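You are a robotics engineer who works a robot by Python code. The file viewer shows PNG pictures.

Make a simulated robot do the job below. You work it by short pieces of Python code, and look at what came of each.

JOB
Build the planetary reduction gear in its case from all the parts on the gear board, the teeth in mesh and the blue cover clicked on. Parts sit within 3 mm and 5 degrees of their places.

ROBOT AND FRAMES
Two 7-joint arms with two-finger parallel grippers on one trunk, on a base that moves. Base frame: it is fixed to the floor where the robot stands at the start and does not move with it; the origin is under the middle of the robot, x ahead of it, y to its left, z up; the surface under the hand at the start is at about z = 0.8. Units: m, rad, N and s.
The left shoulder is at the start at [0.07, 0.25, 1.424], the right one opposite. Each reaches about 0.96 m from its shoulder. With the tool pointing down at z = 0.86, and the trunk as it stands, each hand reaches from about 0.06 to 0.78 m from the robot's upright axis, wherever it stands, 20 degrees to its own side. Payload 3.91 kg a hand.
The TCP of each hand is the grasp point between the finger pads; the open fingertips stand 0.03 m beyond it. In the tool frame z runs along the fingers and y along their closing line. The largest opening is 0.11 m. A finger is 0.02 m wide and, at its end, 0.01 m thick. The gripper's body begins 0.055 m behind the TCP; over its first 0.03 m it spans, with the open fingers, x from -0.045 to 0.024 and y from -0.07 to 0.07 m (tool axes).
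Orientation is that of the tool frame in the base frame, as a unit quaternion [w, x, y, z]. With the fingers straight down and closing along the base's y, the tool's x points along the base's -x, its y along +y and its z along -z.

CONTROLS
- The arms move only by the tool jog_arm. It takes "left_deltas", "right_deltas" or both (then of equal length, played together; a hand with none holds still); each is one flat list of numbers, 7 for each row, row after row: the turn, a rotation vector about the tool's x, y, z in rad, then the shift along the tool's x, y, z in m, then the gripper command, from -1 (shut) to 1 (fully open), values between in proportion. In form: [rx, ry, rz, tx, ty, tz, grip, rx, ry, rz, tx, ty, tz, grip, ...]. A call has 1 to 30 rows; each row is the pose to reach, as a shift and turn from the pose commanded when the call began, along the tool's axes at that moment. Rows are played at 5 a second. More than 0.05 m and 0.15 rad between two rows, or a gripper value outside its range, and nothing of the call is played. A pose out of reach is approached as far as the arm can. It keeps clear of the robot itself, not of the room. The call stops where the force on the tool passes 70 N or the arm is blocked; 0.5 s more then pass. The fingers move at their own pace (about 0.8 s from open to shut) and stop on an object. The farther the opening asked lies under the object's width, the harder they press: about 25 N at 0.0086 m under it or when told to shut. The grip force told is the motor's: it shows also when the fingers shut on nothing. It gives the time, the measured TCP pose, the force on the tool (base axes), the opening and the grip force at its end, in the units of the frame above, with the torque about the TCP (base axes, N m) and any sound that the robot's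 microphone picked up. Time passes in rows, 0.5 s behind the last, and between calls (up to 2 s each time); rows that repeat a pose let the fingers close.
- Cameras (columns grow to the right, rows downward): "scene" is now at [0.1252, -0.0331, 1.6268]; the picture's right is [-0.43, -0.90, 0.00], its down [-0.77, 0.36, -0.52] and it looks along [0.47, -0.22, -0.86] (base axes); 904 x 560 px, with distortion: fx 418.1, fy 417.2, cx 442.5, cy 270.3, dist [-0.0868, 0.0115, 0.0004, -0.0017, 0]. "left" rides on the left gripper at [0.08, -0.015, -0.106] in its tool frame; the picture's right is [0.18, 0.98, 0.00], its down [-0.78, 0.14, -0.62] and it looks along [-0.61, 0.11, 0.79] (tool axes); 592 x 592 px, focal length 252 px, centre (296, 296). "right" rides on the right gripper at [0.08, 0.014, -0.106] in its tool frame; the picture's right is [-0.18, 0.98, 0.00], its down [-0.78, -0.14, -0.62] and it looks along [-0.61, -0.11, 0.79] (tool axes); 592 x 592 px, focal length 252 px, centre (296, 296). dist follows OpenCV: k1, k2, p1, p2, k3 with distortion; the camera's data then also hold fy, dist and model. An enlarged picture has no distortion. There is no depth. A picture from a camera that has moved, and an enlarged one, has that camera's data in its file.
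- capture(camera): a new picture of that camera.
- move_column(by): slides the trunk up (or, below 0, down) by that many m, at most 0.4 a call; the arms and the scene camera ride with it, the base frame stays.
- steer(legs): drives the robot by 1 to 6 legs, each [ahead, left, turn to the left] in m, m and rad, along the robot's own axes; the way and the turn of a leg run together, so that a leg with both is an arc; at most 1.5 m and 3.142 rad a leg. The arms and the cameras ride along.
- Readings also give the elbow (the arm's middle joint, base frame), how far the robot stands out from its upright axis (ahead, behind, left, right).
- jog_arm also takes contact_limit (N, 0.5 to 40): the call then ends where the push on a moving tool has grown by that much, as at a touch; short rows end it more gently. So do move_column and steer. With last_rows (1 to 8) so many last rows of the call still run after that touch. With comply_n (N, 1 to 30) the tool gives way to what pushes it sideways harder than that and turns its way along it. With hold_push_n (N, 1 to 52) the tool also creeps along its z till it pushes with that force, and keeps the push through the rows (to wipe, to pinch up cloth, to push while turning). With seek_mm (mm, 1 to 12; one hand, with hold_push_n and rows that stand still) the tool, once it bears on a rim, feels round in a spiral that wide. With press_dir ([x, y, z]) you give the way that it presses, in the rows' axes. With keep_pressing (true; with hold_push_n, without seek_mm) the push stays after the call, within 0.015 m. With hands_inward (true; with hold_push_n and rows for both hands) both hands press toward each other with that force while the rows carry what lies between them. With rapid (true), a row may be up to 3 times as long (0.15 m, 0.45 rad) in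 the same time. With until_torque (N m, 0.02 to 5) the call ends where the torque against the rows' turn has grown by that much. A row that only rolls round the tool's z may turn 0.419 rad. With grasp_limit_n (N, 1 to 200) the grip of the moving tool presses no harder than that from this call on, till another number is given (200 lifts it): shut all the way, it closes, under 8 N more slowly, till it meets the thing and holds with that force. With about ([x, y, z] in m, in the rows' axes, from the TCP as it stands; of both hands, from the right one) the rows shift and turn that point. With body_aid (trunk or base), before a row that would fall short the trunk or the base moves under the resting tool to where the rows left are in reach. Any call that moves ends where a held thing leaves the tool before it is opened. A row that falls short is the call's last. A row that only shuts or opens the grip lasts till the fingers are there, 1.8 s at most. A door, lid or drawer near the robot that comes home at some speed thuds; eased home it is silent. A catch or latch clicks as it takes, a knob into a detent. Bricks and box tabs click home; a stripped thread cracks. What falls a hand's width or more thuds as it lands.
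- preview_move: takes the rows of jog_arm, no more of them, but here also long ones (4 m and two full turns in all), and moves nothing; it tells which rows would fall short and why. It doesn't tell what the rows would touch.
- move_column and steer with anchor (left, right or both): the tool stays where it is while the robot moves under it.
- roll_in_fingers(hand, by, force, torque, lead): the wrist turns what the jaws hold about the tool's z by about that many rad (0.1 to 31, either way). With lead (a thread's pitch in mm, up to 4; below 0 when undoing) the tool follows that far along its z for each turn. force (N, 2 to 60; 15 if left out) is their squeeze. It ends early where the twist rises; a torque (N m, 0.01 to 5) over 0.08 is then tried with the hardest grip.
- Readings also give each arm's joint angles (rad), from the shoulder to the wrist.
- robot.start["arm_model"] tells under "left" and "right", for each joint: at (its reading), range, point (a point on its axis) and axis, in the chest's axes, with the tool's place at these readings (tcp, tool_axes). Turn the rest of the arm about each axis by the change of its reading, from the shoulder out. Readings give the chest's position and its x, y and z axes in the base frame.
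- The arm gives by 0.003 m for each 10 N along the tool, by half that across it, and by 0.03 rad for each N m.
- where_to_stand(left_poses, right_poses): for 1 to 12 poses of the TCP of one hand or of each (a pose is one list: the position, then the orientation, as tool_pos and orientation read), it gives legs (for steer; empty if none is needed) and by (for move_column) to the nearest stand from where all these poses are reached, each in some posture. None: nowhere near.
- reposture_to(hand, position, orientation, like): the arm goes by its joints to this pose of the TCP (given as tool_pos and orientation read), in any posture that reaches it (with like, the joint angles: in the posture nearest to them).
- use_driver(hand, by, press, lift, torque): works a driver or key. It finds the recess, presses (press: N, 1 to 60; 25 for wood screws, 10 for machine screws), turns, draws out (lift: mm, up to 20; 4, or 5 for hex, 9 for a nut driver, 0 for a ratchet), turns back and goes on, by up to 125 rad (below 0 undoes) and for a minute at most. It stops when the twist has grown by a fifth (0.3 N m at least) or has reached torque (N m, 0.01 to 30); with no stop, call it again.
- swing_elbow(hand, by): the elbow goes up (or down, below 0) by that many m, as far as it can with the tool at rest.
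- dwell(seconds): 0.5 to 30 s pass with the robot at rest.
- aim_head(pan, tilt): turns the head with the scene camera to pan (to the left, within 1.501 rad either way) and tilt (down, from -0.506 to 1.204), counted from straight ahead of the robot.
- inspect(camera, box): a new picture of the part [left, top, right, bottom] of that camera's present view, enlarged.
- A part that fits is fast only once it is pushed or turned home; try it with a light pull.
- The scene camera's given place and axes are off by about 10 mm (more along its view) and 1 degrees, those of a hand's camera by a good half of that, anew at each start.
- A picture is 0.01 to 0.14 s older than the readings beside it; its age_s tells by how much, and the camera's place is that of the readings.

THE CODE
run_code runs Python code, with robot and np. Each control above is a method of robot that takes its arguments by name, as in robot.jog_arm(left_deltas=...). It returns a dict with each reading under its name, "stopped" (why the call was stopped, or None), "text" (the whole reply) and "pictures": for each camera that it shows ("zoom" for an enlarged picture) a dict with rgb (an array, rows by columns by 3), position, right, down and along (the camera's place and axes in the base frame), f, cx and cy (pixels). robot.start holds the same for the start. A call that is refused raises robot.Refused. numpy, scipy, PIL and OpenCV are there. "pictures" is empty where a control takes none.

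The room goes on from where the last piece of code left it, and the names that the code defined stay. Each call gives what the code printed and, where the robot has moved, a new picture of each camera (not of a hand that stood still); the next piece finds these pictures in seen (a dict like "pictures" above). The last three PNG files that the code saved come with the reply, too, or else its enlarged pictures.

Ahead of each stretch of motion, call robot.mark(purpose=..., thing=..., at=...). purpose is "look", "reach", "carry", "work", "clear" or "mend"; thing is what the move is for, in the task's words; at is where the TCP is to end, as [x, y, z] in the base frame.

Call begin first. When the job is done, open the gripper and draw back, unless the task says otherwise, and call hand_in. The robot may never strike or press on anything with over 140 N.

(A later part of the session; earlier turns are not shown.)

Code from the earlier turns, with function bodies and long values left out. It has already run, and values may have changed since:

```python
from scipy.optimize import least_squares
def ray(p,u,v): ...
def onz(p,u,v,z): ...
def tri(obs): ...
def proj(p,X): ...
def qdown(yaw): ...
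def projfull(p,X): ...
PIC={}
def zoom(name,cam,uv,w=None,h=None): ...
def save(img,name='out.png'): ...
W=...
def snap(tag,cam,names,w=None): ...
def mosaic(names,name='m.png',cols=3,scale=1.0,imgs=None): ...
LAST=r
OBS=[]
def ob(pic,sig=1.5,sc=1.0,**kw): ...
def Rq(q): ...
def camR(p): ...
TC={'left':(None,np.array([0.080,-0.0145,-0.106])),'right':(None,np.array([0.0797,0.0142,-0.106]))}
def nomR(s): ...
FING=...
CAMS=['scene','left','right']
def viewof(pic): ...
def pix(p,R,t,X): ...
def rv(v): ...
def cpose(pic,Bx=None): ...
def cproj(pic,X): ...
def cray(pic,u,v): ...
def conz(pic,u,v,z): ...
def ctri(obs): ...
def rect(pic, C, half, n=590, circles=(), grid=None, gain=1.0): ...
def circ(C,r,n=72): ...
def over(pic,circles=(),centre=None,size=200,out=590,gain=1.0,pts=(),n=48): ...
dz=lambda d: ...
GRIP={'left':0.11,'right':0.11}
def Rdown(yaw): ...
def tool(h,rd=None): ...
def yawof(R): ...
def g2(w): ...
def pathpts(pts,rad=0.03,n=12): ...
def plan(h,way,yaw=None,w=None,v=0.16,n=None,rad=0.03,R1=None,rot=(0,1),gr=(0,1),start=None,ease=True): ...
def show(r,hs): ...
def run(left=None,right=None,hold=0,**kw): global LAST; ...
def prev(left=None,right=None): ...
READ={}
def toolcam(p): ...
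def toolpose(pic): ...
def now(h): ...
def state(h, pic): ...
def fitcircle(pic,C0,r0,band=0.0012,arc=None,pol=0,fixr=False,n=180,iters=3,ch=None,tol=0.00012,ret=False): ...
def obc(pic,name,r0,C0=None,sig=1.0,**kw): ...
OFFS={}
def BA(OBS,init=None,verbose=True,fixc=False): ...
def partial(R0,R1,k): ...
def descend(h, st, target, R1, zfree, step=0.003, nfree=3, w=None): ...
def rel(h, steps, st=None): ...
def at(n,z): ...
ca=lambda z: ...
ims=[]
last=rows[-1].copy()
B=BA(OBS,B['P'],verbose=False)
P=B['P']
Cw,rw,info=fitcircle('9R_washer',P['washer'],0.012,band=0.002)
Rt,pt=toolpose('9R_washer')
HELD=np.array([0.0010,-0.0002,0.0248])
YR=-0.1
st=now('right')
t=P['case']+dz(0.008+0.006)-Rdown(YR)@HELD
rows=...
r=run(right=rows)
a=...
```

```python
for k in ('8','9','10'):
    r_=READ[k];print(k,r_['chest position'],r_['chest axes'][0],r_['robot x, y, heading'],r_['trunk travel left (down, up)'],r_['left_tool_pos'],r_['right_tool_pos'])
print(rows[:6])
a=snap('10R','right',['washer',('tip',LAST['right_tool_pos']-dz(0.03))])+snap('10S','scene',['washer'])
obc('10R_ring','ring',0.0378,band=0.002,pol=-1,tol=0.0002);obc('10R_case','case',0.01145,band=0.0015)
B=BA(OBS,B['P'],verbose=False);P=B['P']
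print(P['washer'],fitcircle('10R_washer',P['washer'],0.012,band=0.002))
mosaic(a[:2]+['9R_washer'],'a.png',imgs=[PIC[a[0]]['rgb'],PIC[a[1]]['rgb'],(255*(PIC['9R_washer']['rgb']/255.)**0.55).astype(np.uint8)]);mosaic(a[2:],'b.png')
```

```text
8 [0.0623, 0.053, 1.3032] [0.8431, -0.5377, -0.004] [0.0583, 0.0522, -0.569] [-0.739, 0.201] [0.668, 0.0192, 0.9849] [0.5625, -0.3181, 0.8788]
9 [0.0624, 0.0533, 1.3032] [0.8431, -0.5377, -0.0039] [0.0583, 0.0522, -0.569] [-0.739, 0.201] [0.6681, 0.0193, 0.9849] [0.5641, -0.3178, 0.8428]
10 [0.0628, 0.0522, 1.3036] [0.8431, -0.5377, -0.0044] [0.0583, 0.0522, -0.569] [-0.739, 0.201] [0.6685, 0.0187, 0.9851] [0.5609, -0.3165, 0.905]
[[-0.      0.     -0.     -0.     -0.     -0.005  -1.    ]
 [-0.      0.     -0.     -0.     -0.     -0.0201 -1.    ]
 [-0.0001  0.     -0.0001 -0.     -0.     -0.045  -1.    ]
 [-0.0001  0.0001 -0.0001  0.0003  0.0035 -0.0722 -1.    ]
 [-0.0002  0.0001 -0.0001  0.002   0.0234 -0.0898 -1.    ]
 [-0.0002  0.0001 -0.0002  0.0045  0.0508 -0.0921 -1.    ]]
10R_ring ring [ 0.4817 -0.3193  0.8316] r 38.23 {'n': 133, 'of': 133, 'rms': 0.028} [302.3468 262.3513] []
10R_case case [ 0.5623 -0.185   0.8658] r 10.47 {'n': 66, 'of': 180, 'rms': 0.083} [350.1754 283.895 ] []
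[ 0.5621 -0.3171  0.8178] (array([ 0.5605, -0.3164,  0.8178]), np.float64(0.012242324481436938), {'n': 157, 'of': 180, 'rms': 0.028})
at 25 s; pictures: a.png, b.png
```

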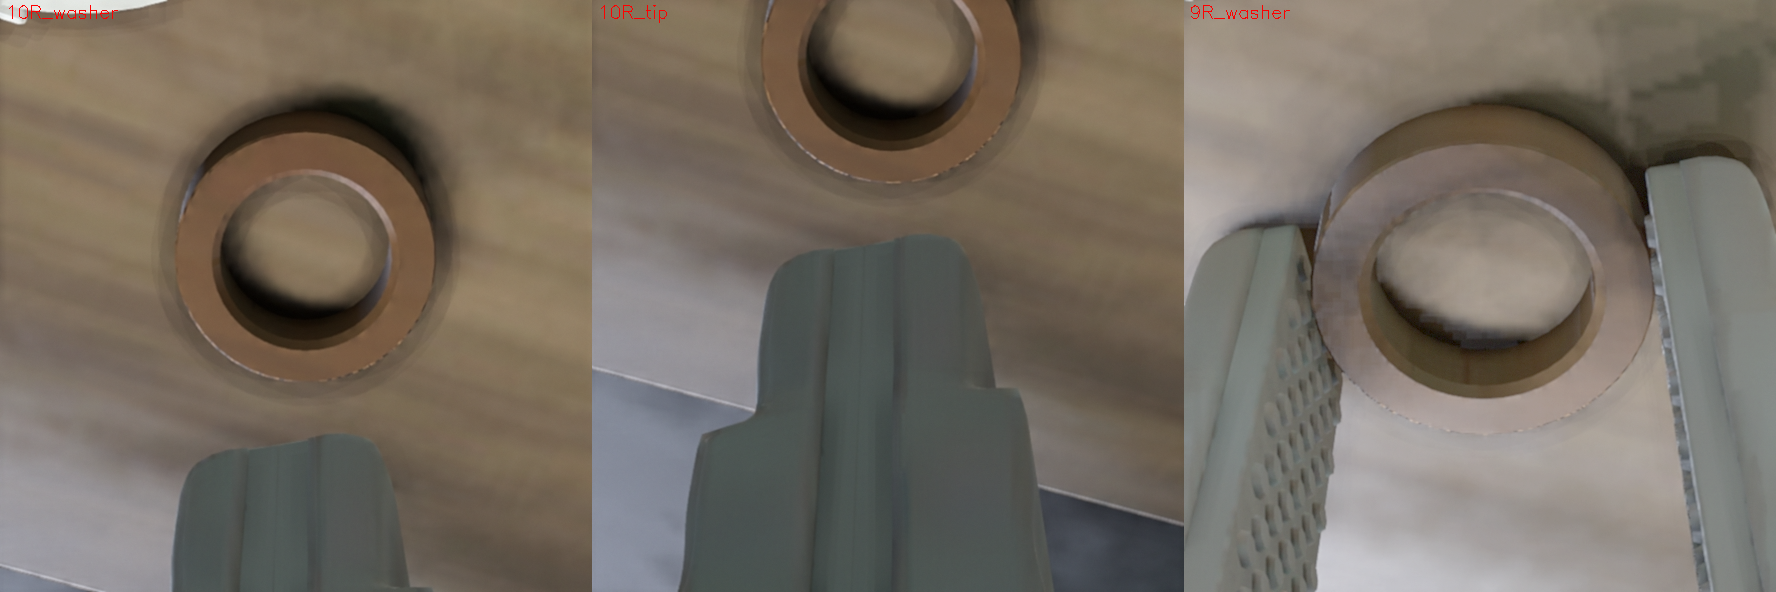

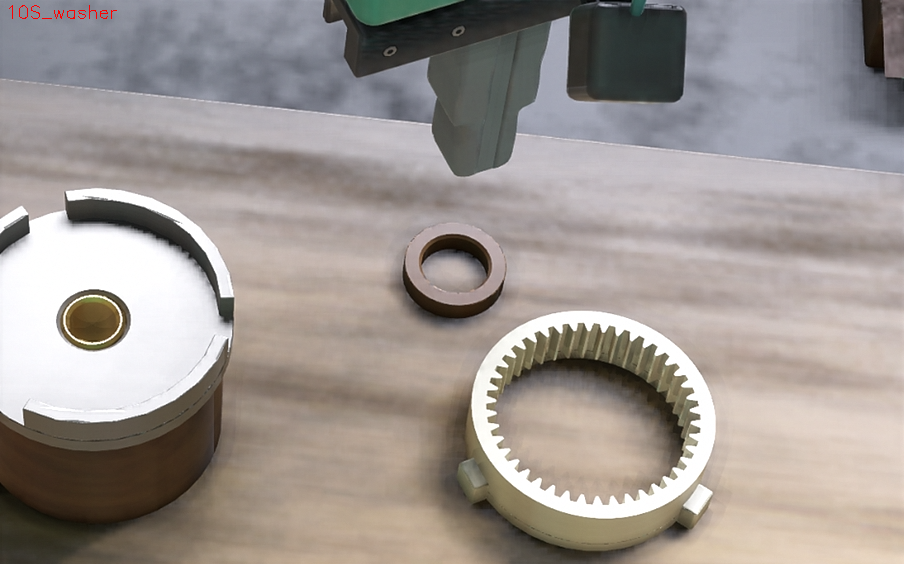

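```python
OBS[:]=[o for o in OBS if not o[0].startswith('10')]
B=BA(OBS,B['P'],verbose=False);P0={k:v.copy() for k,v in B['P'].items()};P=B['P']
W.update({k:v.copy() for k,v in P0.items()})
s=snap('10S','scene',['bush','cover','case','ring','fr']);l=snap('10L','left',['pl2','pl3','cover','sun','ring','nl'],w={'ring':110})
ims=[];NEW={}
for pic,n,r0,kw in [('10S_washer','washer',0.0167,{}),('10S_washer','ring',0.0379,dict(pol=-1,tol=0.0002)),('10S_case','case',0.01145,{}),('10S_bush','pl1',0.0043,{}),('10S_bush','pl2',0.0043,{}),('10S_bush','pl3',0.0043,{}),('10S_cover','cover',0.0128,{}),('10S_cover','sun',0.0042,{})]:
    ims.append(rect(pic,P0[n],max(r0*1.35,0.016),n=440,circles=[r0]))
mosaic(None,'a.png',imgs=ims,cols=4);mosaic(s[:4],'b.png',cols=2);mosaic(l,'c.png')
```

```text
at 25 s; pictures: a.png, b.png, c.png
```

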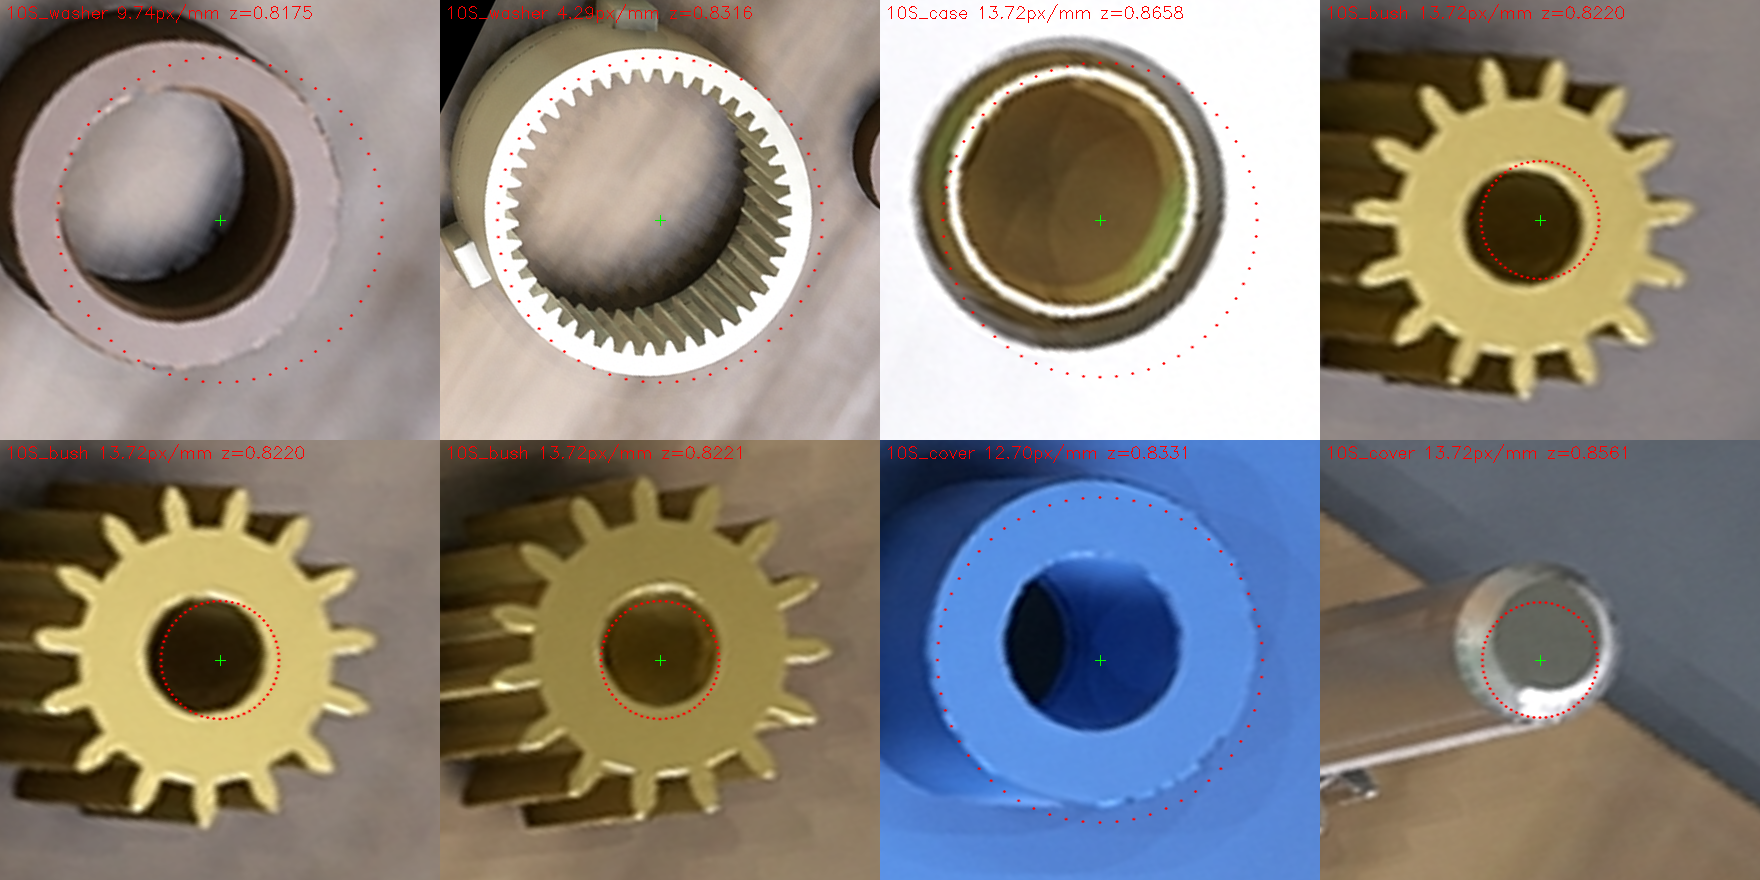

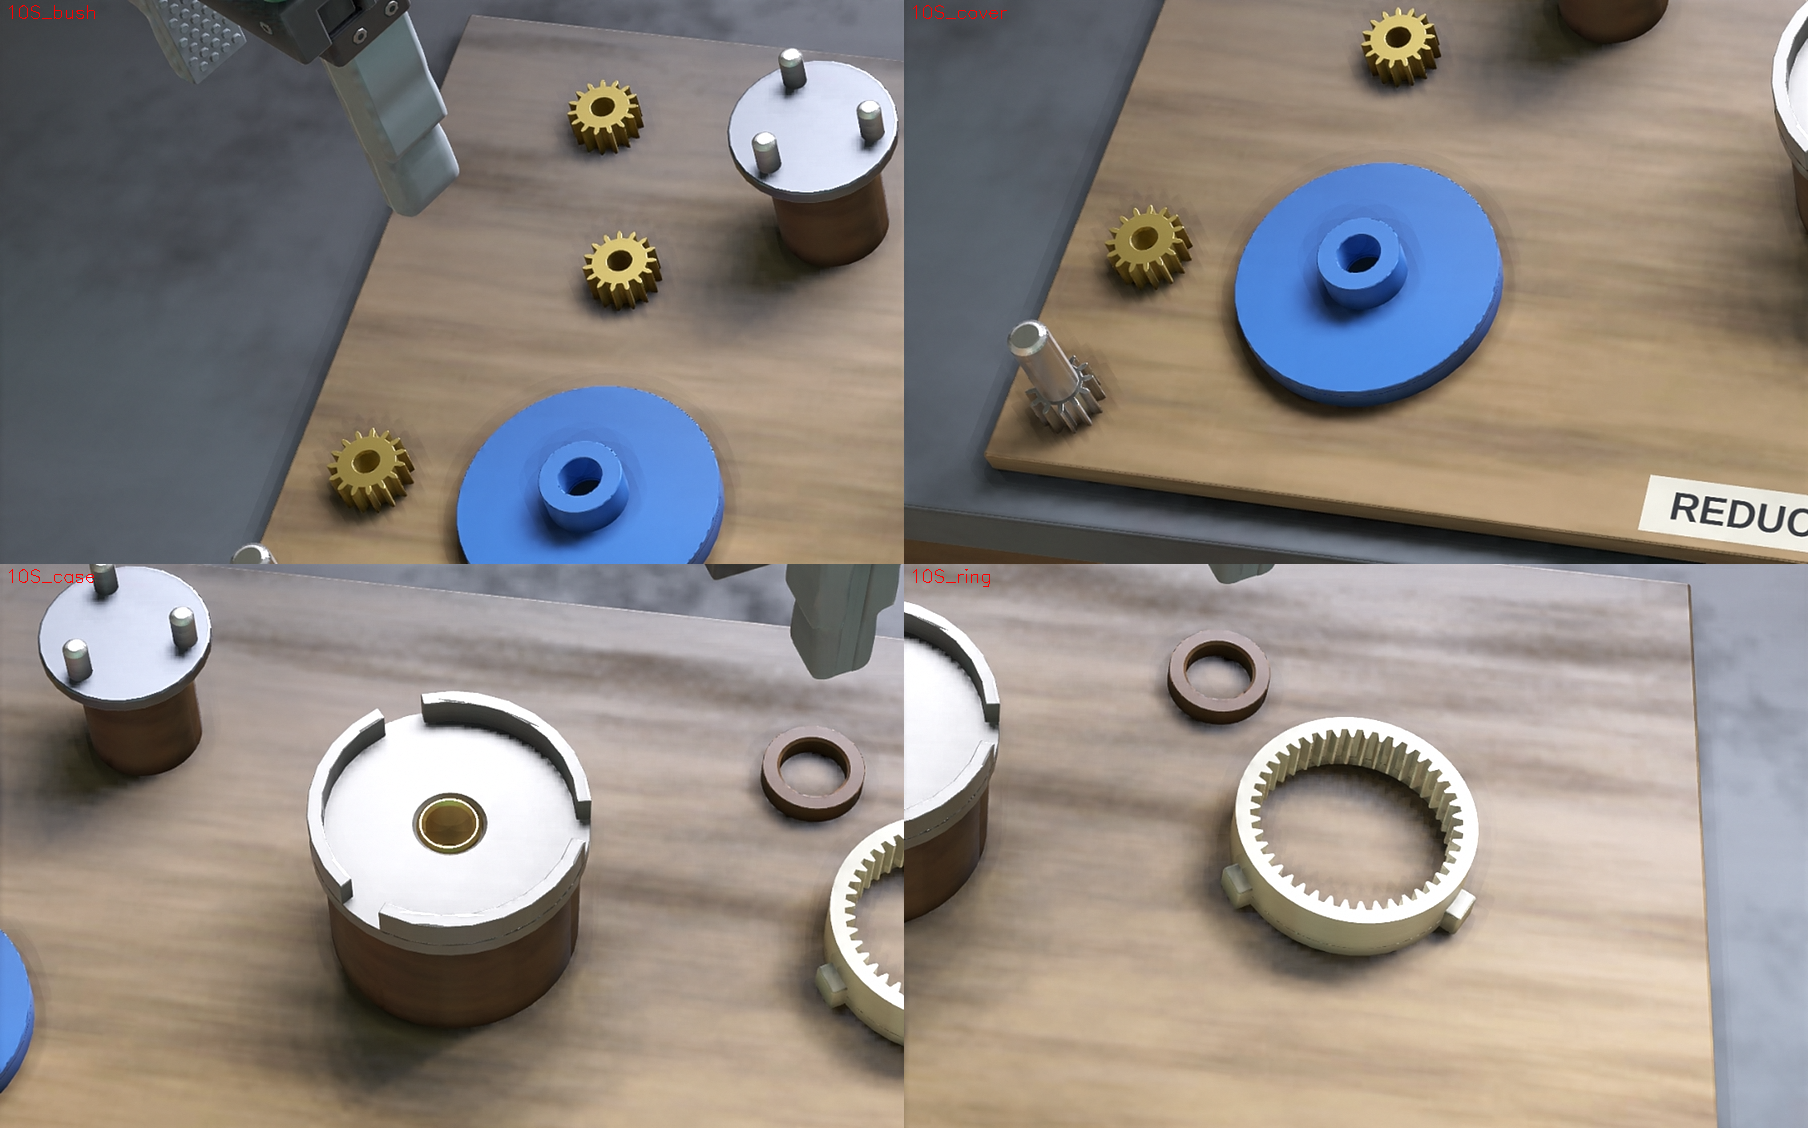

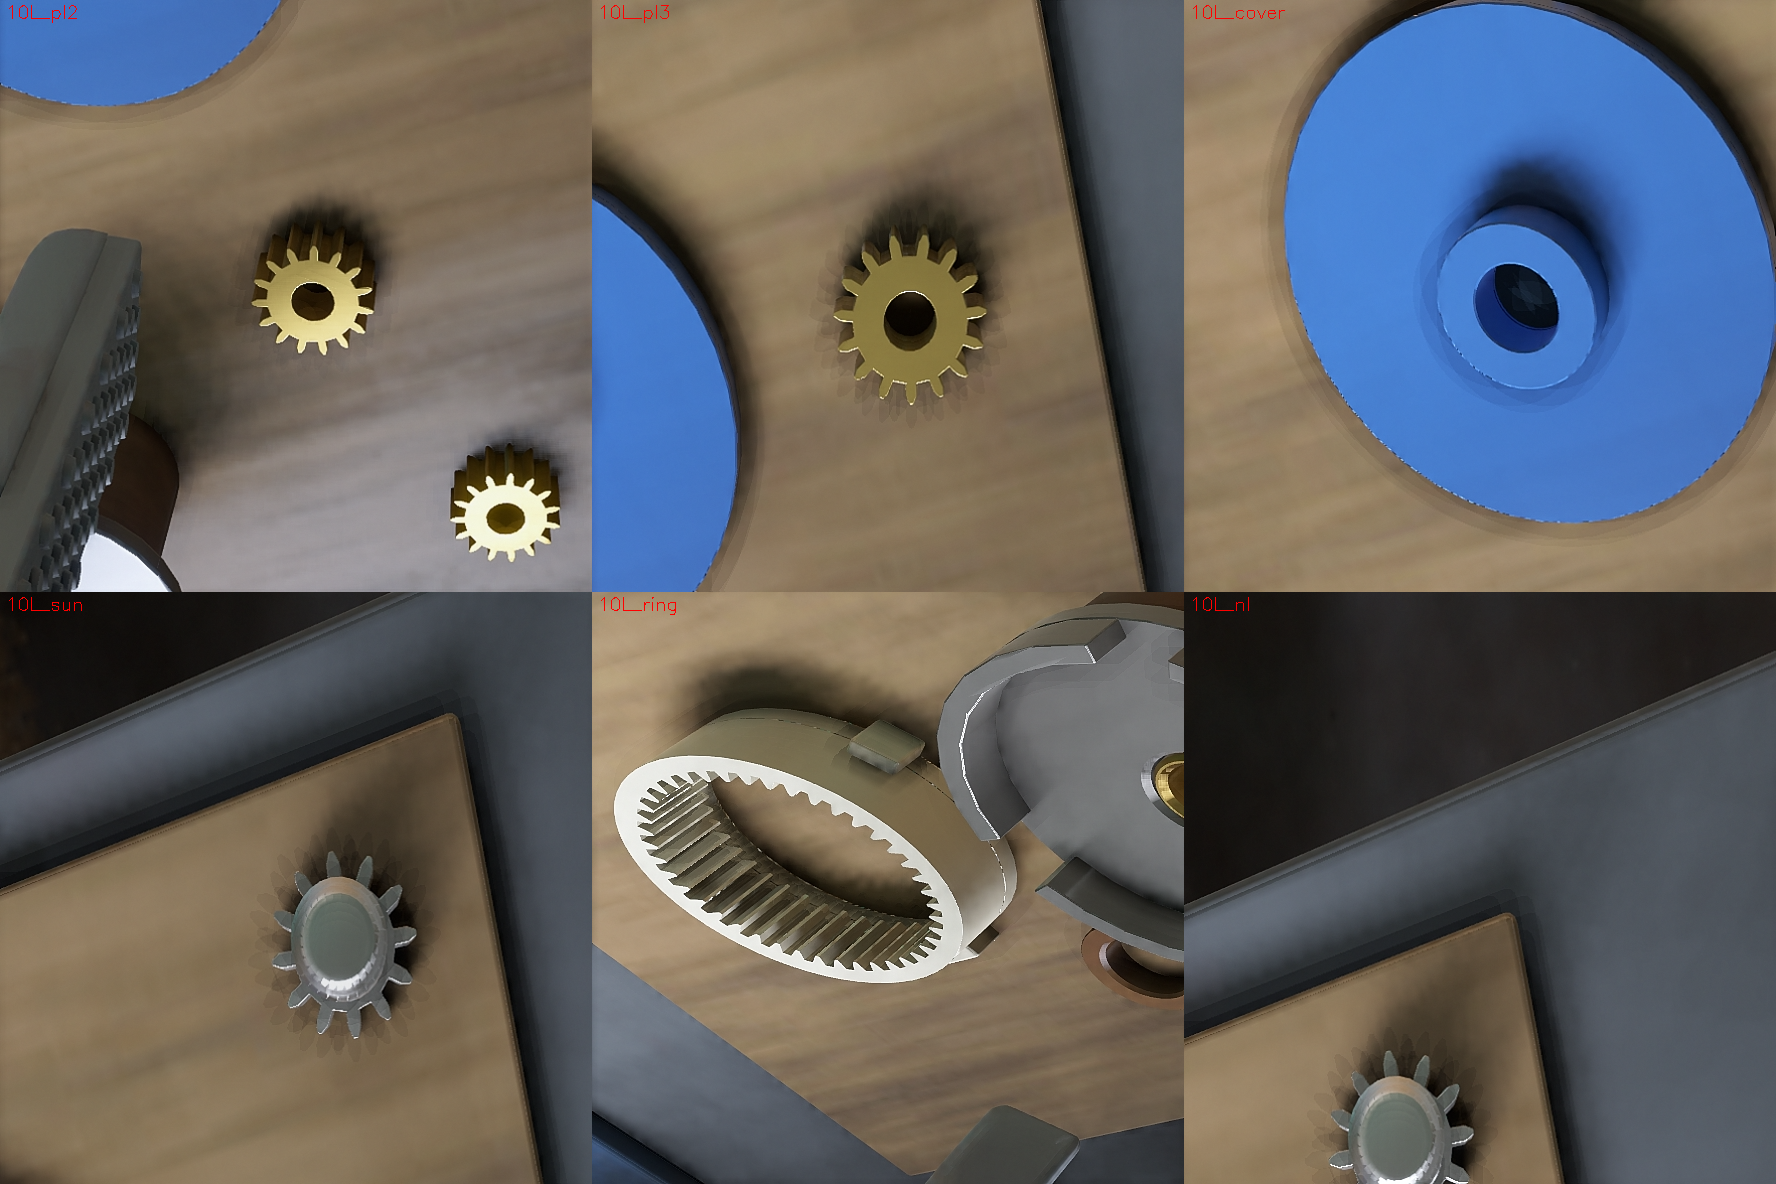

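```python
OBS[:]=[(o[0],'o_'+o[1])+tuple(o[2:]) for o in OBS]
OFFS={(k[0],'o_'+k[1]):v for k,v in OFFS.items()}
B['P']={'o_'+k:v for k,v in P0.items()}
th=-0.0112;piv=np.array([0.6446,0.0469,0])
for k,v in P0.items():
    if k!='bush': B['P'][k]=rv([0,0,th])@(v-piv)+piv+[0,0.0007,0]
B['P']['ring']=P0['ring']+[-0.0028,0.0018,0]
ZEQ=[('o_pl1','o_pl2'),('o_pl1','o_pl3'),('o_pinA','o_pinB'),('o_pinA','o_pinC'),('o_fl','o_nl'),('o_fl','o_fr')]+[(k,'o_'+k) for k in P0 if k!='bush']
RAD=[]
def obc(pic,name,r0,C0=None,sig=1.0,rad=None,**kw):
    C,r_,info=fitcircle(pic,B['P'][name] if C0 is None else C0,r0,**kw)
    uv=cproj(pic,C);OBS[:]=[o for o in OBS if o[:2]!=(pic,name)];RAD[:]=[o for o in RAD if o[:2]!=(pic,name)]
    OBS.append((pic,name,uv[0],uv[1],sig))
    if rad: RAD.append((pic,name,rad,r_/(cpose(pic)[1][2]-C[2])))
    print(pic,name,C,'r %.2f'%(r_*1000),info);return C,r_
def BA(OBS,init=None,verbose=True):
    pts=sorted({o[1] for o in OBS});views=sorted({viewof(o[0]) for o in OBS});cls=sorted({o[2] for o in RAD})
    x0=[np.concatenate([B['c'][c] for c in CAMS]),np.concatenate([B['v'].get(v,np.zeros(6)) for v in views]),B['b'],B['fg'],np.array([B.get('rad',{}).get(c,0.03) for c in cls])]
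    x0.append(np.concatenate([init[n] for n in pts]))
    sizes=np.cumsum([len(a) for a in x0])[:-1];x0=np.concatenate(x0)
    R0=np.array([camR(PIC[o[0]]) for o in OBS]);T0=np.array([PIC[o[0]]['position'] for o in OBS])
    ci=np.array([CAMS.index(PIC[o[0]]['cam']) for o in OBS]);vi=np.array([views.index(viewof(o[0])) for o in OBS]);pi=np.array([pts.index(o[1]) for o in OBS])
    z0=np.array([o[0][:2] in('0L','0R','0S') for o in OBS]);K=np.array([[PIC[o[0]][k] for k in('f','cx','cy')] for o in OBS]);UV=np.array([o[2:4] for o in OBS]);SG=np.array([o[4] for o in OBS])
    OF=np.array([OFFS.get(o[:2],np.zeros(3)) for o in OBS]);keys=[o[:2] for o in OBS]
    RR=[o for o in RAD if o[:2] in keys];ri=np.array([keys.index(o[:2]) for o in RR],int);rc=np.array([cls.index(o[2]) for o in RR],int);rval=np.array([o[3] for o in RR])
    ze=np.array([(pts.index(a),pts.index(b)) for a,b in ZEQ if a in pts and b in pts])
    def unpack(x):
        c,v,b,fg,ra,P=np.split(x,sizes);return c.reshape(3,6),v.reshape(-1,6),b,fg,ra,P.reshape(-1,3)
    def res(x,detail=False):
        c,v,b,fg,ra,P=unpack(x);Rc=rv(c[:,:3]);Rv=rv(v[:,:3])
        R=Rv[vi]@R0@Rc[ci];t=T0+v[vi,3:]+np.einsum('nij,nj->ni',R0,c[ci,3:])
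        Rb=rv([0,0,b[2]]);R[z0]=Rb@R[z0];t[z0]=t[z0]@Rb.T+np.array([b[0],b[1],0])
        d=P[pi]+OF-t;q=np.einsum('nji,nj->ni',R,d);e=(K[:,1:]+K[:,:1]*q[:,:2]/q[:,2:]-UV)/SG[:,None]
        fe=[]
        for pic,sx,sy,u,w in FING:
            p=PIC[pic];i=CAMS.index(p['cam']);Rn,tn=TC[p['cam']]
            fe.append((pix(p,Rn@Rc[i],tn+Rn@c[i,3:],[sx*fg[0],sy*fg[2],fg[1]])-[u,w])/3)
        if detail: return list(e)+fe
        out=[e.ravel(),np.ravel(fe),(c[0]/[.015,.015,.015,.01,.01,.015]),(c[1:]/[.009,.009,.009,.005,.005,.007]).ravel(),(v/[.0015,.0015,.0015,.0006,.0006,.0006]).ravel(),b/[.003,.003,.003],(fg-[0.0097,0.03,0.055])/[.001,.0007,.0004],(P[ze[:,0],2]-P[ze[:,1],2])/0.00015]
        if len(RR): out.append((rval*-d[ri,2]-ra[rc])/0.00006)
        return np.concatenate(out)
    s=least_squares(res,x0,x_scale=0.001,loss='soft_l1',f_scale=2,max_nfev=30)
    c,v,b,fg,ra,P=unpack(s.x)
    if verbose:
        print('cost',s.cost,len(s.fun));print('cam',c,'fing',fg,dict(zip(cls,ra.round(5))))
        for n,X in zip(pts,P):
            if not n.startswith('o_'): print(n,X)
    for o,e in zip(OBS+FING,res(s.x,True)):
        if np.abs(e).max()>2.5: print('  big',o[:2],e)
    PP=dict(init);PP.update(zip(pts,P))
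    return dict(c=dict(zip(CAMS,c)),v=dict(zip(views,v)),b=b,fg=fg,P=PP,rad=dict(zip(cls,ra)))
RK=dict(band=0.002,pol=-1,tol=0.0002,rad='ringOD')
for pic in ['5R_ring','2R_ring','1R_ring','0R_ring','5L_ring','7L_ring','8R_ring','8L_ring','9R_ring']: obc(pic,'o_ring',0.0379,**RK)
ims=[]
for pic,n,r0,kw in [('10S_washer','washer',0.0167,{}),('10S_ring','ring',0.0379,dict(pol=-1,tol=0.0002)),('10S_case','case',0.01145,{}),('10S_bush','pl1',0.0043,{}),('10S_bush','pl2',0.0043,{}),('10S_bush','pl3',0.0043,{}),('10S_cover','cover',0.0128,{}),
  ('10L_pl2','pl2',0.0043,{}),('10L_pl2','pl1',0.0043,{}),('10L_pl3','pl3',0.0043,{}),('10L_cover','cover',0.0128,{}),('10L_sun','sun',0.0042,{}),('10L_ring','ring',0.0379,RK),('10L_case','case',0.01145,dict(band=0.001)),
  ('10R_ring','ring',0.0379,RK),('10R_washer','washer',0.0121,{}),('10R_case','case',0.01145,dict(band=0.001,sig=2))]:
    C_,r_=obc(pic,n,r0,**kw);ims.append(rect(pic,C_,max(r0*1.3,0.014),n=295,circles=[r_]))
mosaic(None,'a.png',imgs=ims,cols=6)
ob('10S_bush',pinA=(764,139),pinB=(790,55),pinC=(868,107),fl=(470,16));ob('10S_cover',sun=(122,335),nl=(81,457));ob('10S_ring',fr=(785,20));ob('10L_nl',sig=2.5,nl=(329,321))
B=BA(OBS,B['P']);P=B['P']
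for k in P0:
    if k!='bush': print(k,((P[k]-P['o_'+k])*1000).round(1))
```

```text
5R_ring o_ring [ 0.4847 -0.3218  0.8316] r 38.09 {'n': 164, 'of': 180, 'rms': 0.045}
2R_ring o_ring [ 0.4847 -0.3217  0.8316] r 38.05 {'n': 177, 'of': 180, 'rms': 0.064}
1R_ring o_ring [ 0.4846 -0.3218  0.8316] r 38.10 {'n': 175, 'of': 180, 'rms': 0.073}
0R_ring o_ring [ 0.4846 -0.3217  0.8316] r 38.04 {'n': 180, 'of': 180, 'rms': 0.047}
5L_ring o_ring [ 0.4847 -0.3217  0.8316] r 38.02 {'n': 180, 'of': 180, 'rms': 0.051}
7L_ring o_ring [ 0.4847 -0.322   0.8316] r 38.06 {'n': 180, 'of': 180, 'rms': 0.052}
8R_ring o_ring [ 0.4847 -0.3218  0.8316] r 38.06 {'n': 153, 'of': 161, 'rms': 0.039}
8L_ring o_ring [ 0.4848 -0.3218  0.8316] r 37.99 {'n': 177, 'of': 180, 'rms': 0.104}
9R_ring o_ring [ 0.4846 -0.3217  0.8316] r 38.25 {'n': 141, 'of': 141, 'rms': 0.035}
10S_washer washer [ 0.5579 -0.3157  0.8175] r 16.69 {'n': 149, 'of': 180, 'rms': 0.083}
10S_ring ring [ 0.482  -0.32    0.8316] r 38.10 {'n': 180, 'of': 180, 'rms': 0.066}
10S_case case [ 0.5616 -0.1847  0.8658] r 11.42 {'n': 151, 'of': 180, 'rms': 0.058}
10S_bush pl1 [ 0.7493 -0.0658  0.822 ] r 4.25 {'n': 171, 'of': 180, 'rms': 0.072}
10S_bush pl2 [ 0.6835 -0.05    0.822 ] r 4.26 {'n': 173, 'of': 180, 'rms': 0.067}
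10S_bush pl3 [0.6446 0.0478 0.8221] r 4.24 {'n': 177, 'of': 180, 'rms': 0.073}
10S_cover cover [ 0.6023 -0.0122  0.8331] r 12.84 {'n': 150, 'of': 180, 'rms': 0.08}
10L_pl2 pl2 [ 0.6838 -0.0504  0.822 ] r 4.33 {'n': 180, 'of': 180, 'rms': 0.047}
10L_pl2 pl1 [ 0.7494 -0.0661  0.822 ] r 4.33 {'n': 180, 'of': 180, 'rms': 0.048}
10L_pl3 pl3 [0.6449 0.0472 0.8221] r 4.28 {'n': 180, 'of': 180, 'rms': 0.035}
10L_cover cover [ 0.6027 -0.0127  0.8331] r 12.77 {'n': 172, 'of': 180, 'rms': 0.075}
10L_sun sun [0.6038 0.0849 0.8561] r 4.95 {'n': 124, 'of': 180, 'rms': 0.079}
10L_ring ring [ 0.4822 -0.3206  0.8316] r 38.05 {'n': 178, 'of': 180, 'rms': 0.122}
10L_case case [ 0.5617 -0.1851  0.8658] r 11.47 {'n': 157, 'of': 180, 'rms': 0.057}
10R_ring ring [ 0.4817 -0.3193  0.8316] r 38.23 {'n': 133, 'of': 133, 'rms': 0.029}
10R_washer washer [ 0.558  -0.3148  0.8175] r 12.23 {'n': 170, 'of': 180, 'rms': 0.028}
10R_case case [ 0.5617 -0.1842  0.8658] r 10.75 {'n': 95, 'of': 180, 'rms': 0.087}
cost 47.50360979821404 509
cam [[-0.0059 -0.01    0.0061  0.0079  0.0053  0.0052]
 [ 0.0005 -0.0034 -0.0024 -0.0025 -0.0001 -0.0067]
 [ 0.0021 -0.0019 -0.0021  0.0007 -0.0016  0.0031]] fing [0.0096 0.03   0.0551] {'ringOD': np.float64(0.03802)}
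case [ 0.5614 -0.1847  0.8661]
cover [ 0.6023 -0.0122  0.8334]
fl [ 0.8231 -0.0358  0.8088]
fr [ 0.5226 -0.484   0.8088]
nl [0.5997 0.1139 0.8088]
pinA [ 0.6663 -0.104   0.8785]
pinB [ 0.6953 -0.1238  0.8785]
pinC [ 0.6637 -0.1388  0.8785]
pl1 [ 0.749  -0.0656  0.8224]
pl2 [ 0.6834 -0.0499  0.8223]
pl3 [0.6446 0.0477 0.8224]
ring [ 0.4818 -0.3195  0.8321]
sun [0.6035 0.0853 0.8567]
washer [ 0.5577 -0.315   0.818 ]
case [-2.4  1.9 -0.1]
cover [-0.5  1.2 -0. ]
fl [-0.6 -1.3  0. ]
fr [-6.5  2.4  0. ]
nl [ 1.1  1.1 -0. ]
pinA [-1.5  1.   0. ]
pinB [-1.9  0.5  0. ]
pinC [-2.2  1.5  0. ]
pl1 [-1.3 -0.4 -0. ]
pl2 [-1.   0.4  0. ]
pl3 [ 0.2  0.6 -0. ]
ring [-2.9  2.2  0.1]
sun [0.1 1.7 0. ]
washer [-4.6  2.2  0. ]
at 25 s; pictures: a.png
```

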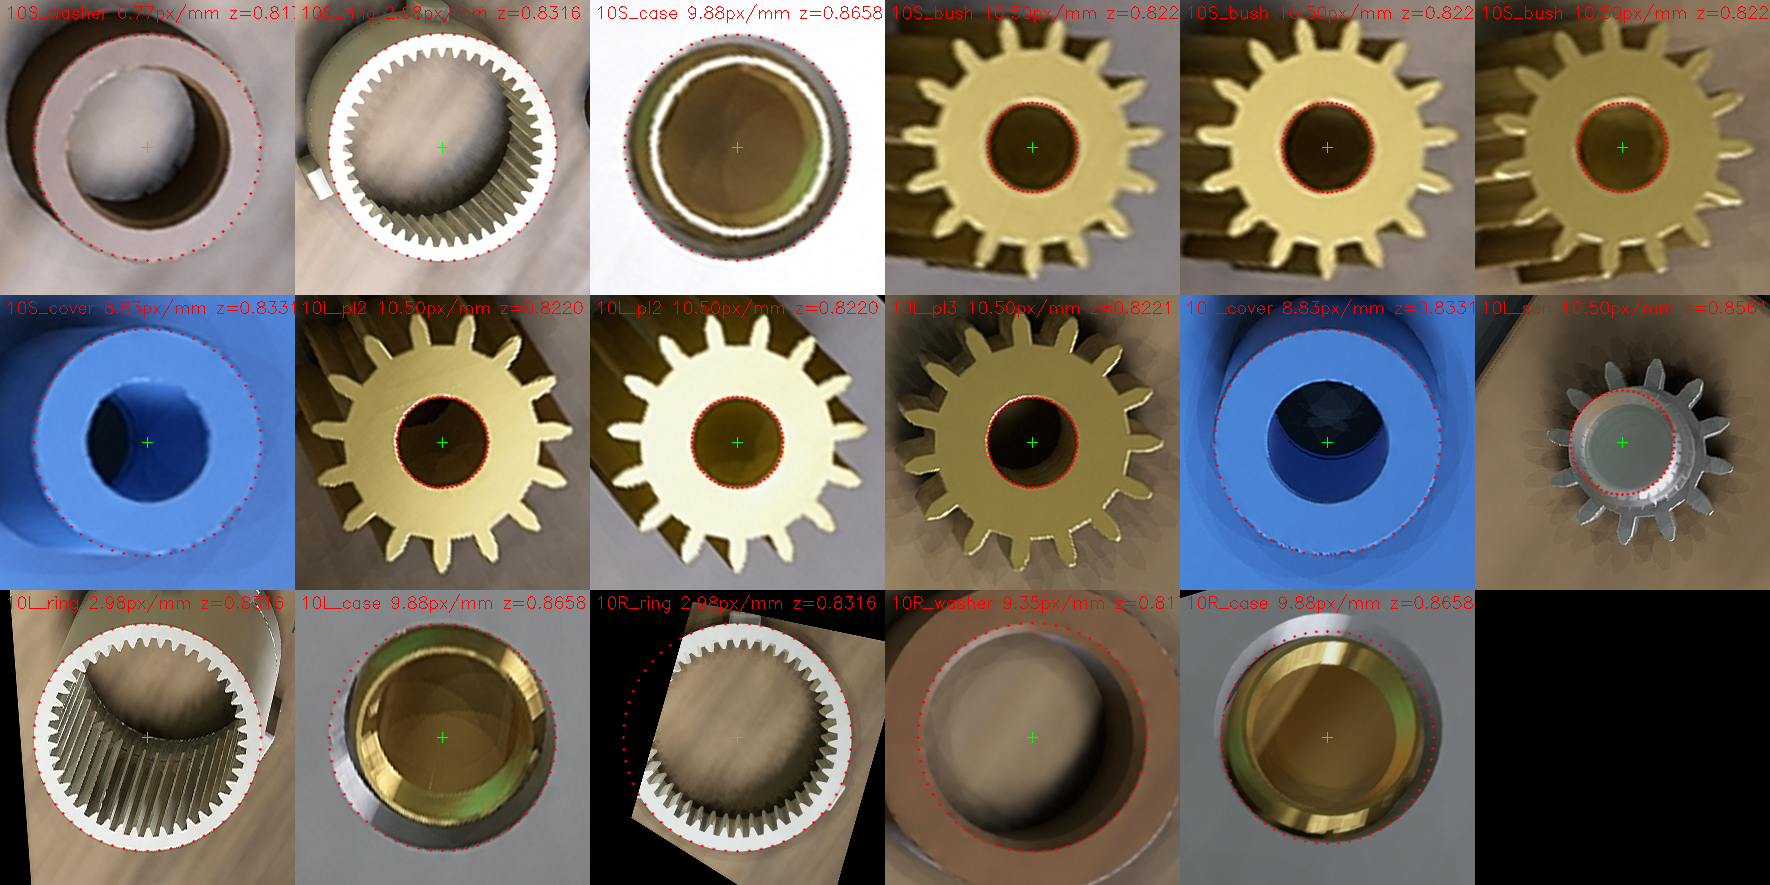

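```python
obc('10L_sun','sun',0.0042,C0=P['sun']+[0.0006,-0.0006,0],band=0.0006,fixr=True);obc('10R_case','case',0.01145,C0=P['case']+[0.0002,0.0004,0],band=0.0006,fixr=True,sig=2)
B=BA(OBS,B['P'],verbose=False);P=B['P'];W.update({k:v.copy() for k,v in P.items()})
car=(P['pinA']+P['pinB']+P['pinC'])/3;print(car,P['case'],P['sun']);W['car']=car-dz(0.013)
YL=-0.8
sl_,sr_=now('left'),now('right');GRIP['right']=0.0
tc=np.r_[car[:2],0.918]
rl=plan('left',[tc+dz(0.04),tc],yaw=YL,w=0.075,n=8,rad=0.04,start=sl_)
rr=plan('right',[[0.50,-0.335,0.97],[0.42,-0.36,0.99]],yaw=-0.3,w=0.055,n=8,rad=0.05,start=sr_)
robot.mark(purpose='reach',thing='planet carrier',at=[float(tc[0]),float(tc[1]),0.889])
r=run(left=rl,right=rr);READ['11']=r
a=snap('11L','left',['car','case','pl1','pl2','cover'],w={'car':150})+snap('11R','right',['case','ring','pinC'],w={'ring':110});mosaic(a,'a.png')
```

```text
10L_sun sun [0.6042 0.0849 0.8567] r 4.20 {'n': 164, 'of': 180, 'rms': 0.074}
10R_case case [ 0.5614 -0.1837  0.8661] r 11.45 {'n': 159, 'of': 180, 'rms': 0.056}
[ 0.6751 -0.1221  0.8786] [ 0.5613 -0.1844  0.8663] [0.6041 0.085  0.8566]
t 27.6 stopped: None
  left [ 0.6745 -0.1206  0.9195] yaw -0.8037 tilt [0. 0.] F [0.5, -0.4, -0.3] M [-0.03, -0.03, -0.01] w 0.075 gf 0.0
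  right [ 0.419  -0.3605  0.991 ] yaw -0.3030 tilt [0.26 0.19] F [-0.4, 0.1, 0.0] M [-0.02, 0.02, -0.01] w 0.0546 gf 0.1
  > left joints allow a turn about the tool's z of: [3.665, -2.793]
  > right joints allow a turn about the tool's z of: [5.411, -0.698]
at 28 s; pictures: scene, right, left, a.png
```

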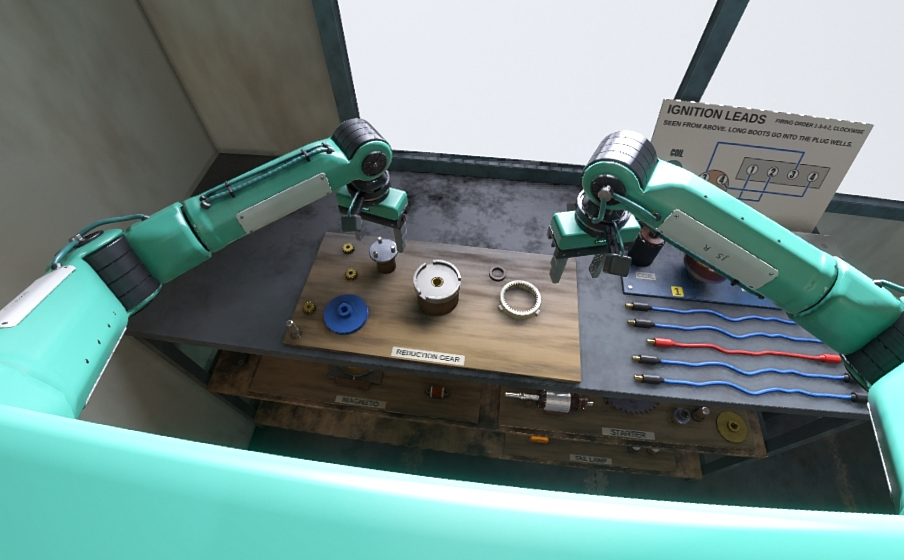

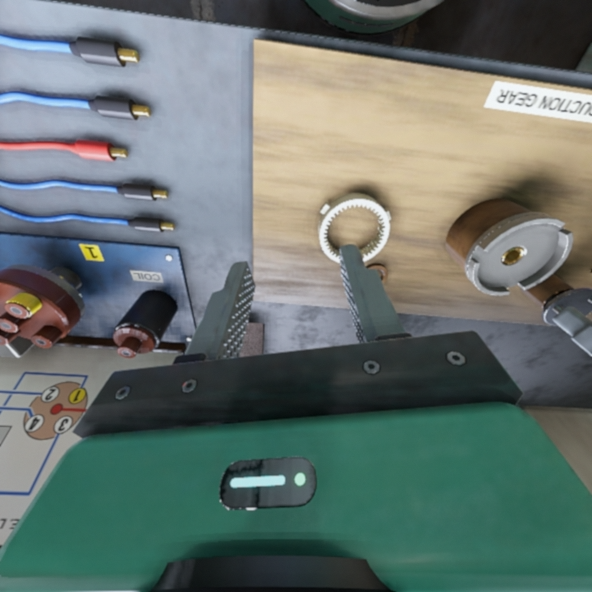

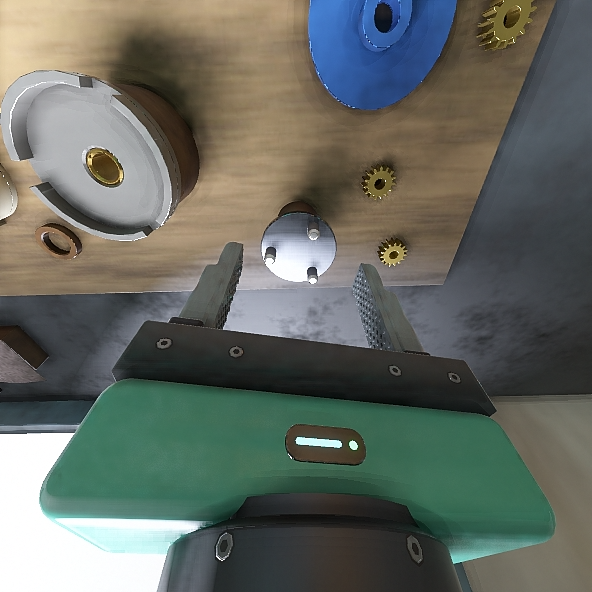

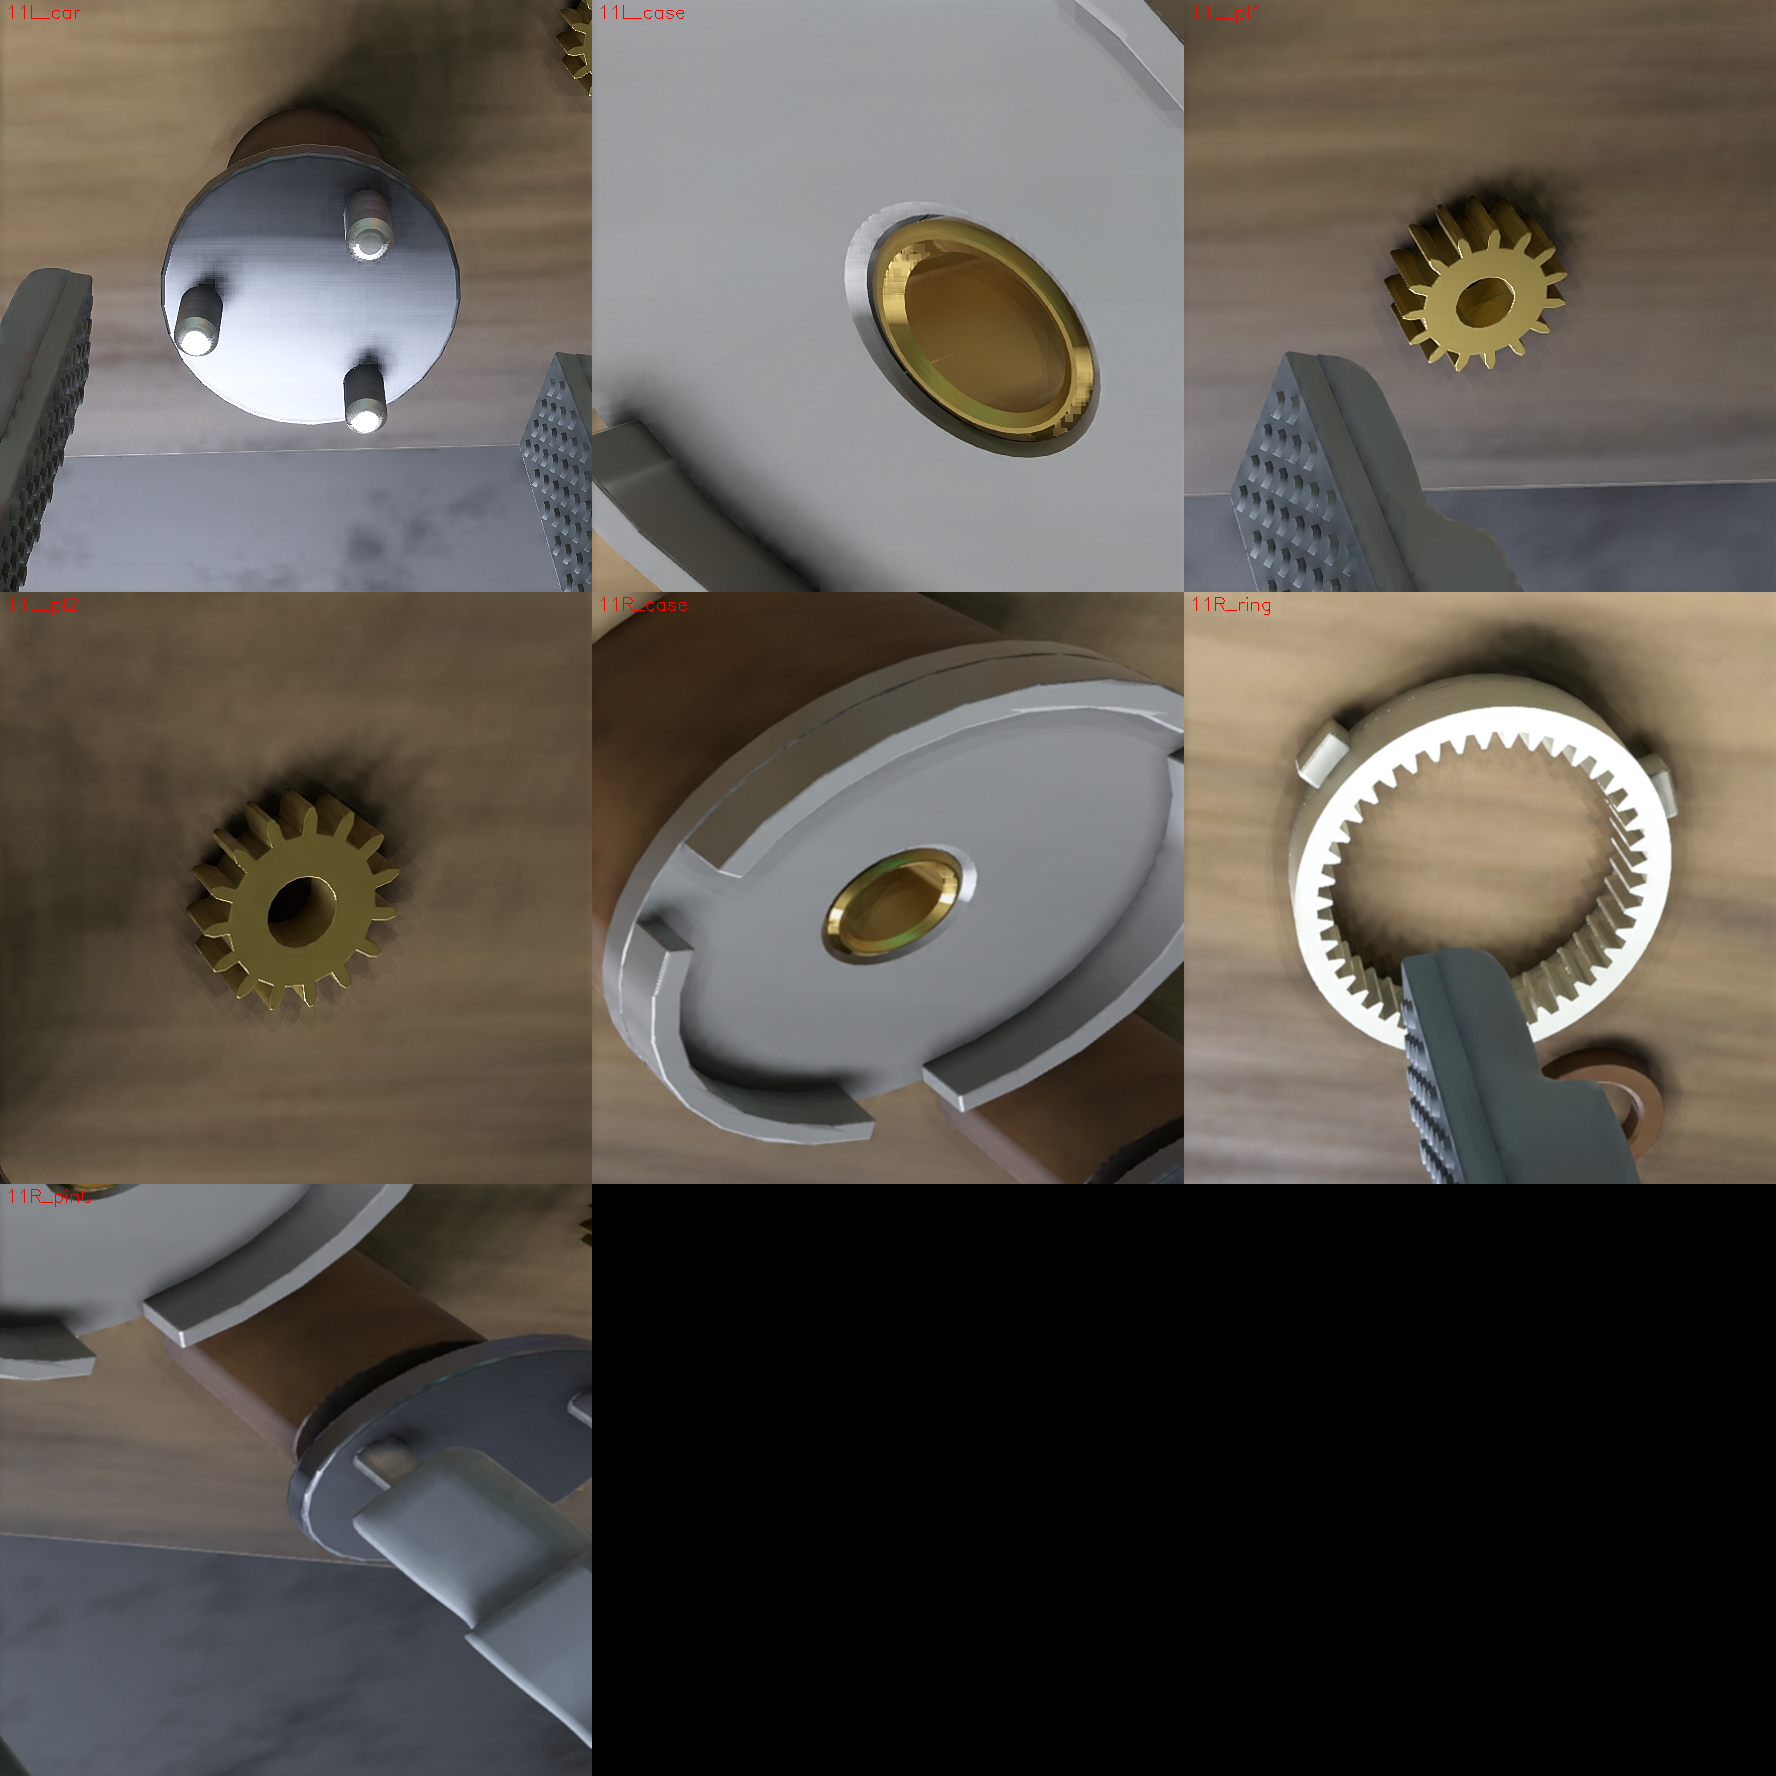

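```python
ob('11L_car',sig=1.2,pinA=(370,243),pinC=(196,340.5),pinB=(365.5,420))
obc('11L_case','case',0.01145,band=0.001);obc('11L_pl1','pl1',0.0043);obc('11L_pl2','pl2',0.0043)
obc('11R_case','case',0.01145,band=0.001);obc('11R_ring','ring',0.038,**RK)
B=BA(OBS,B['P'],verbose=False);P=B['P'];car=(P['pinA']+P['pinB']+P['pinC'])/3;print(car,P['case'])
for z in (0.8656,0.8646):
    print(fitcircle('11L_car',np.r_[car[:2],z],0.0271,band=0.0007),fitcircle('10S_bush',np.r_[car[:2],z],0.0272,band=0.0007))
st=state('left','11L_car');t=np.r_[car[:2],0.8892]
robot.mark(purpose='reach',thing='planet carrier',at=[float(x) for x in t])
r=run(left=plan('left',[t],R1=st[0],n=4,start=st,w=0.066));READ['12']=r
a=snap('12L','left',['car','case','pl1','pl2'],w={'car':130});mosaic(a,'a.png',cols=2)
```

```text
11L_case case [ 0.5609 -0.1846  0.8663] r 11.46 {'n': 153, 'of': 180, 'rms': 0.028}
11L_pl1 pl1 [ 0.7484 -0.0659  0.8224] r 4.33 {'n': 178, 'of': 180, 'rms': 0.054}
11L_pl2 pl2 [ 0.6828 -0.0501  0.8224] r 4.28 {'n': 180, 'of': 180, 'rms': 0.04}
11R_case case [ 0.5617 -0.1854  0.8663] r 11.44 {'n': 161, 'of': 180, 'rms': 0.049}
11R_ring ring [ 0.4822 -0.3202  0.8321] r 37.99 {'n': 160, 'of': 180, 'rms': 0.048}
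[ 0.6749 -0.1223  0.8786] [ 0.5613 -0.1846  0.8663]
(array([ 0.6749, -0.1223,  0.8656]), np.float64(0.027172628271349062), {'n': 148, 'of': 180, 'rms': 0.089}) (array([ 0.6746, -0.1225,  0.8656]), np.float64(0.02727667945322635), {'n': 139, 'of': 180, 'rms': 0.093})
(array([ 0.6753, -0.1226,  0.8646]), np.float64(0.0273293889308795), {'n': 148, 'of': 180, 'rms': 0.089}) (array([ 0.6754, -0.1226,  0.8646]), np.float64(0.0273208353875733), {'n': 142, 'of': 180, 'rms': 0.095})
t 29.2 stopped: None
  left [ 0.6759 -0.1238  0.8859] yaw -0.7993 tilt [0. 0.] F [-0.6, -0.2, -0.2] M [0.02, 0.0, -0.02] w 0.0664 gf 0.1
  > left joints allow a turn about the tool's z of: [3.665, -3.142]
at 29 s; pictures: scene, left, a.png
```

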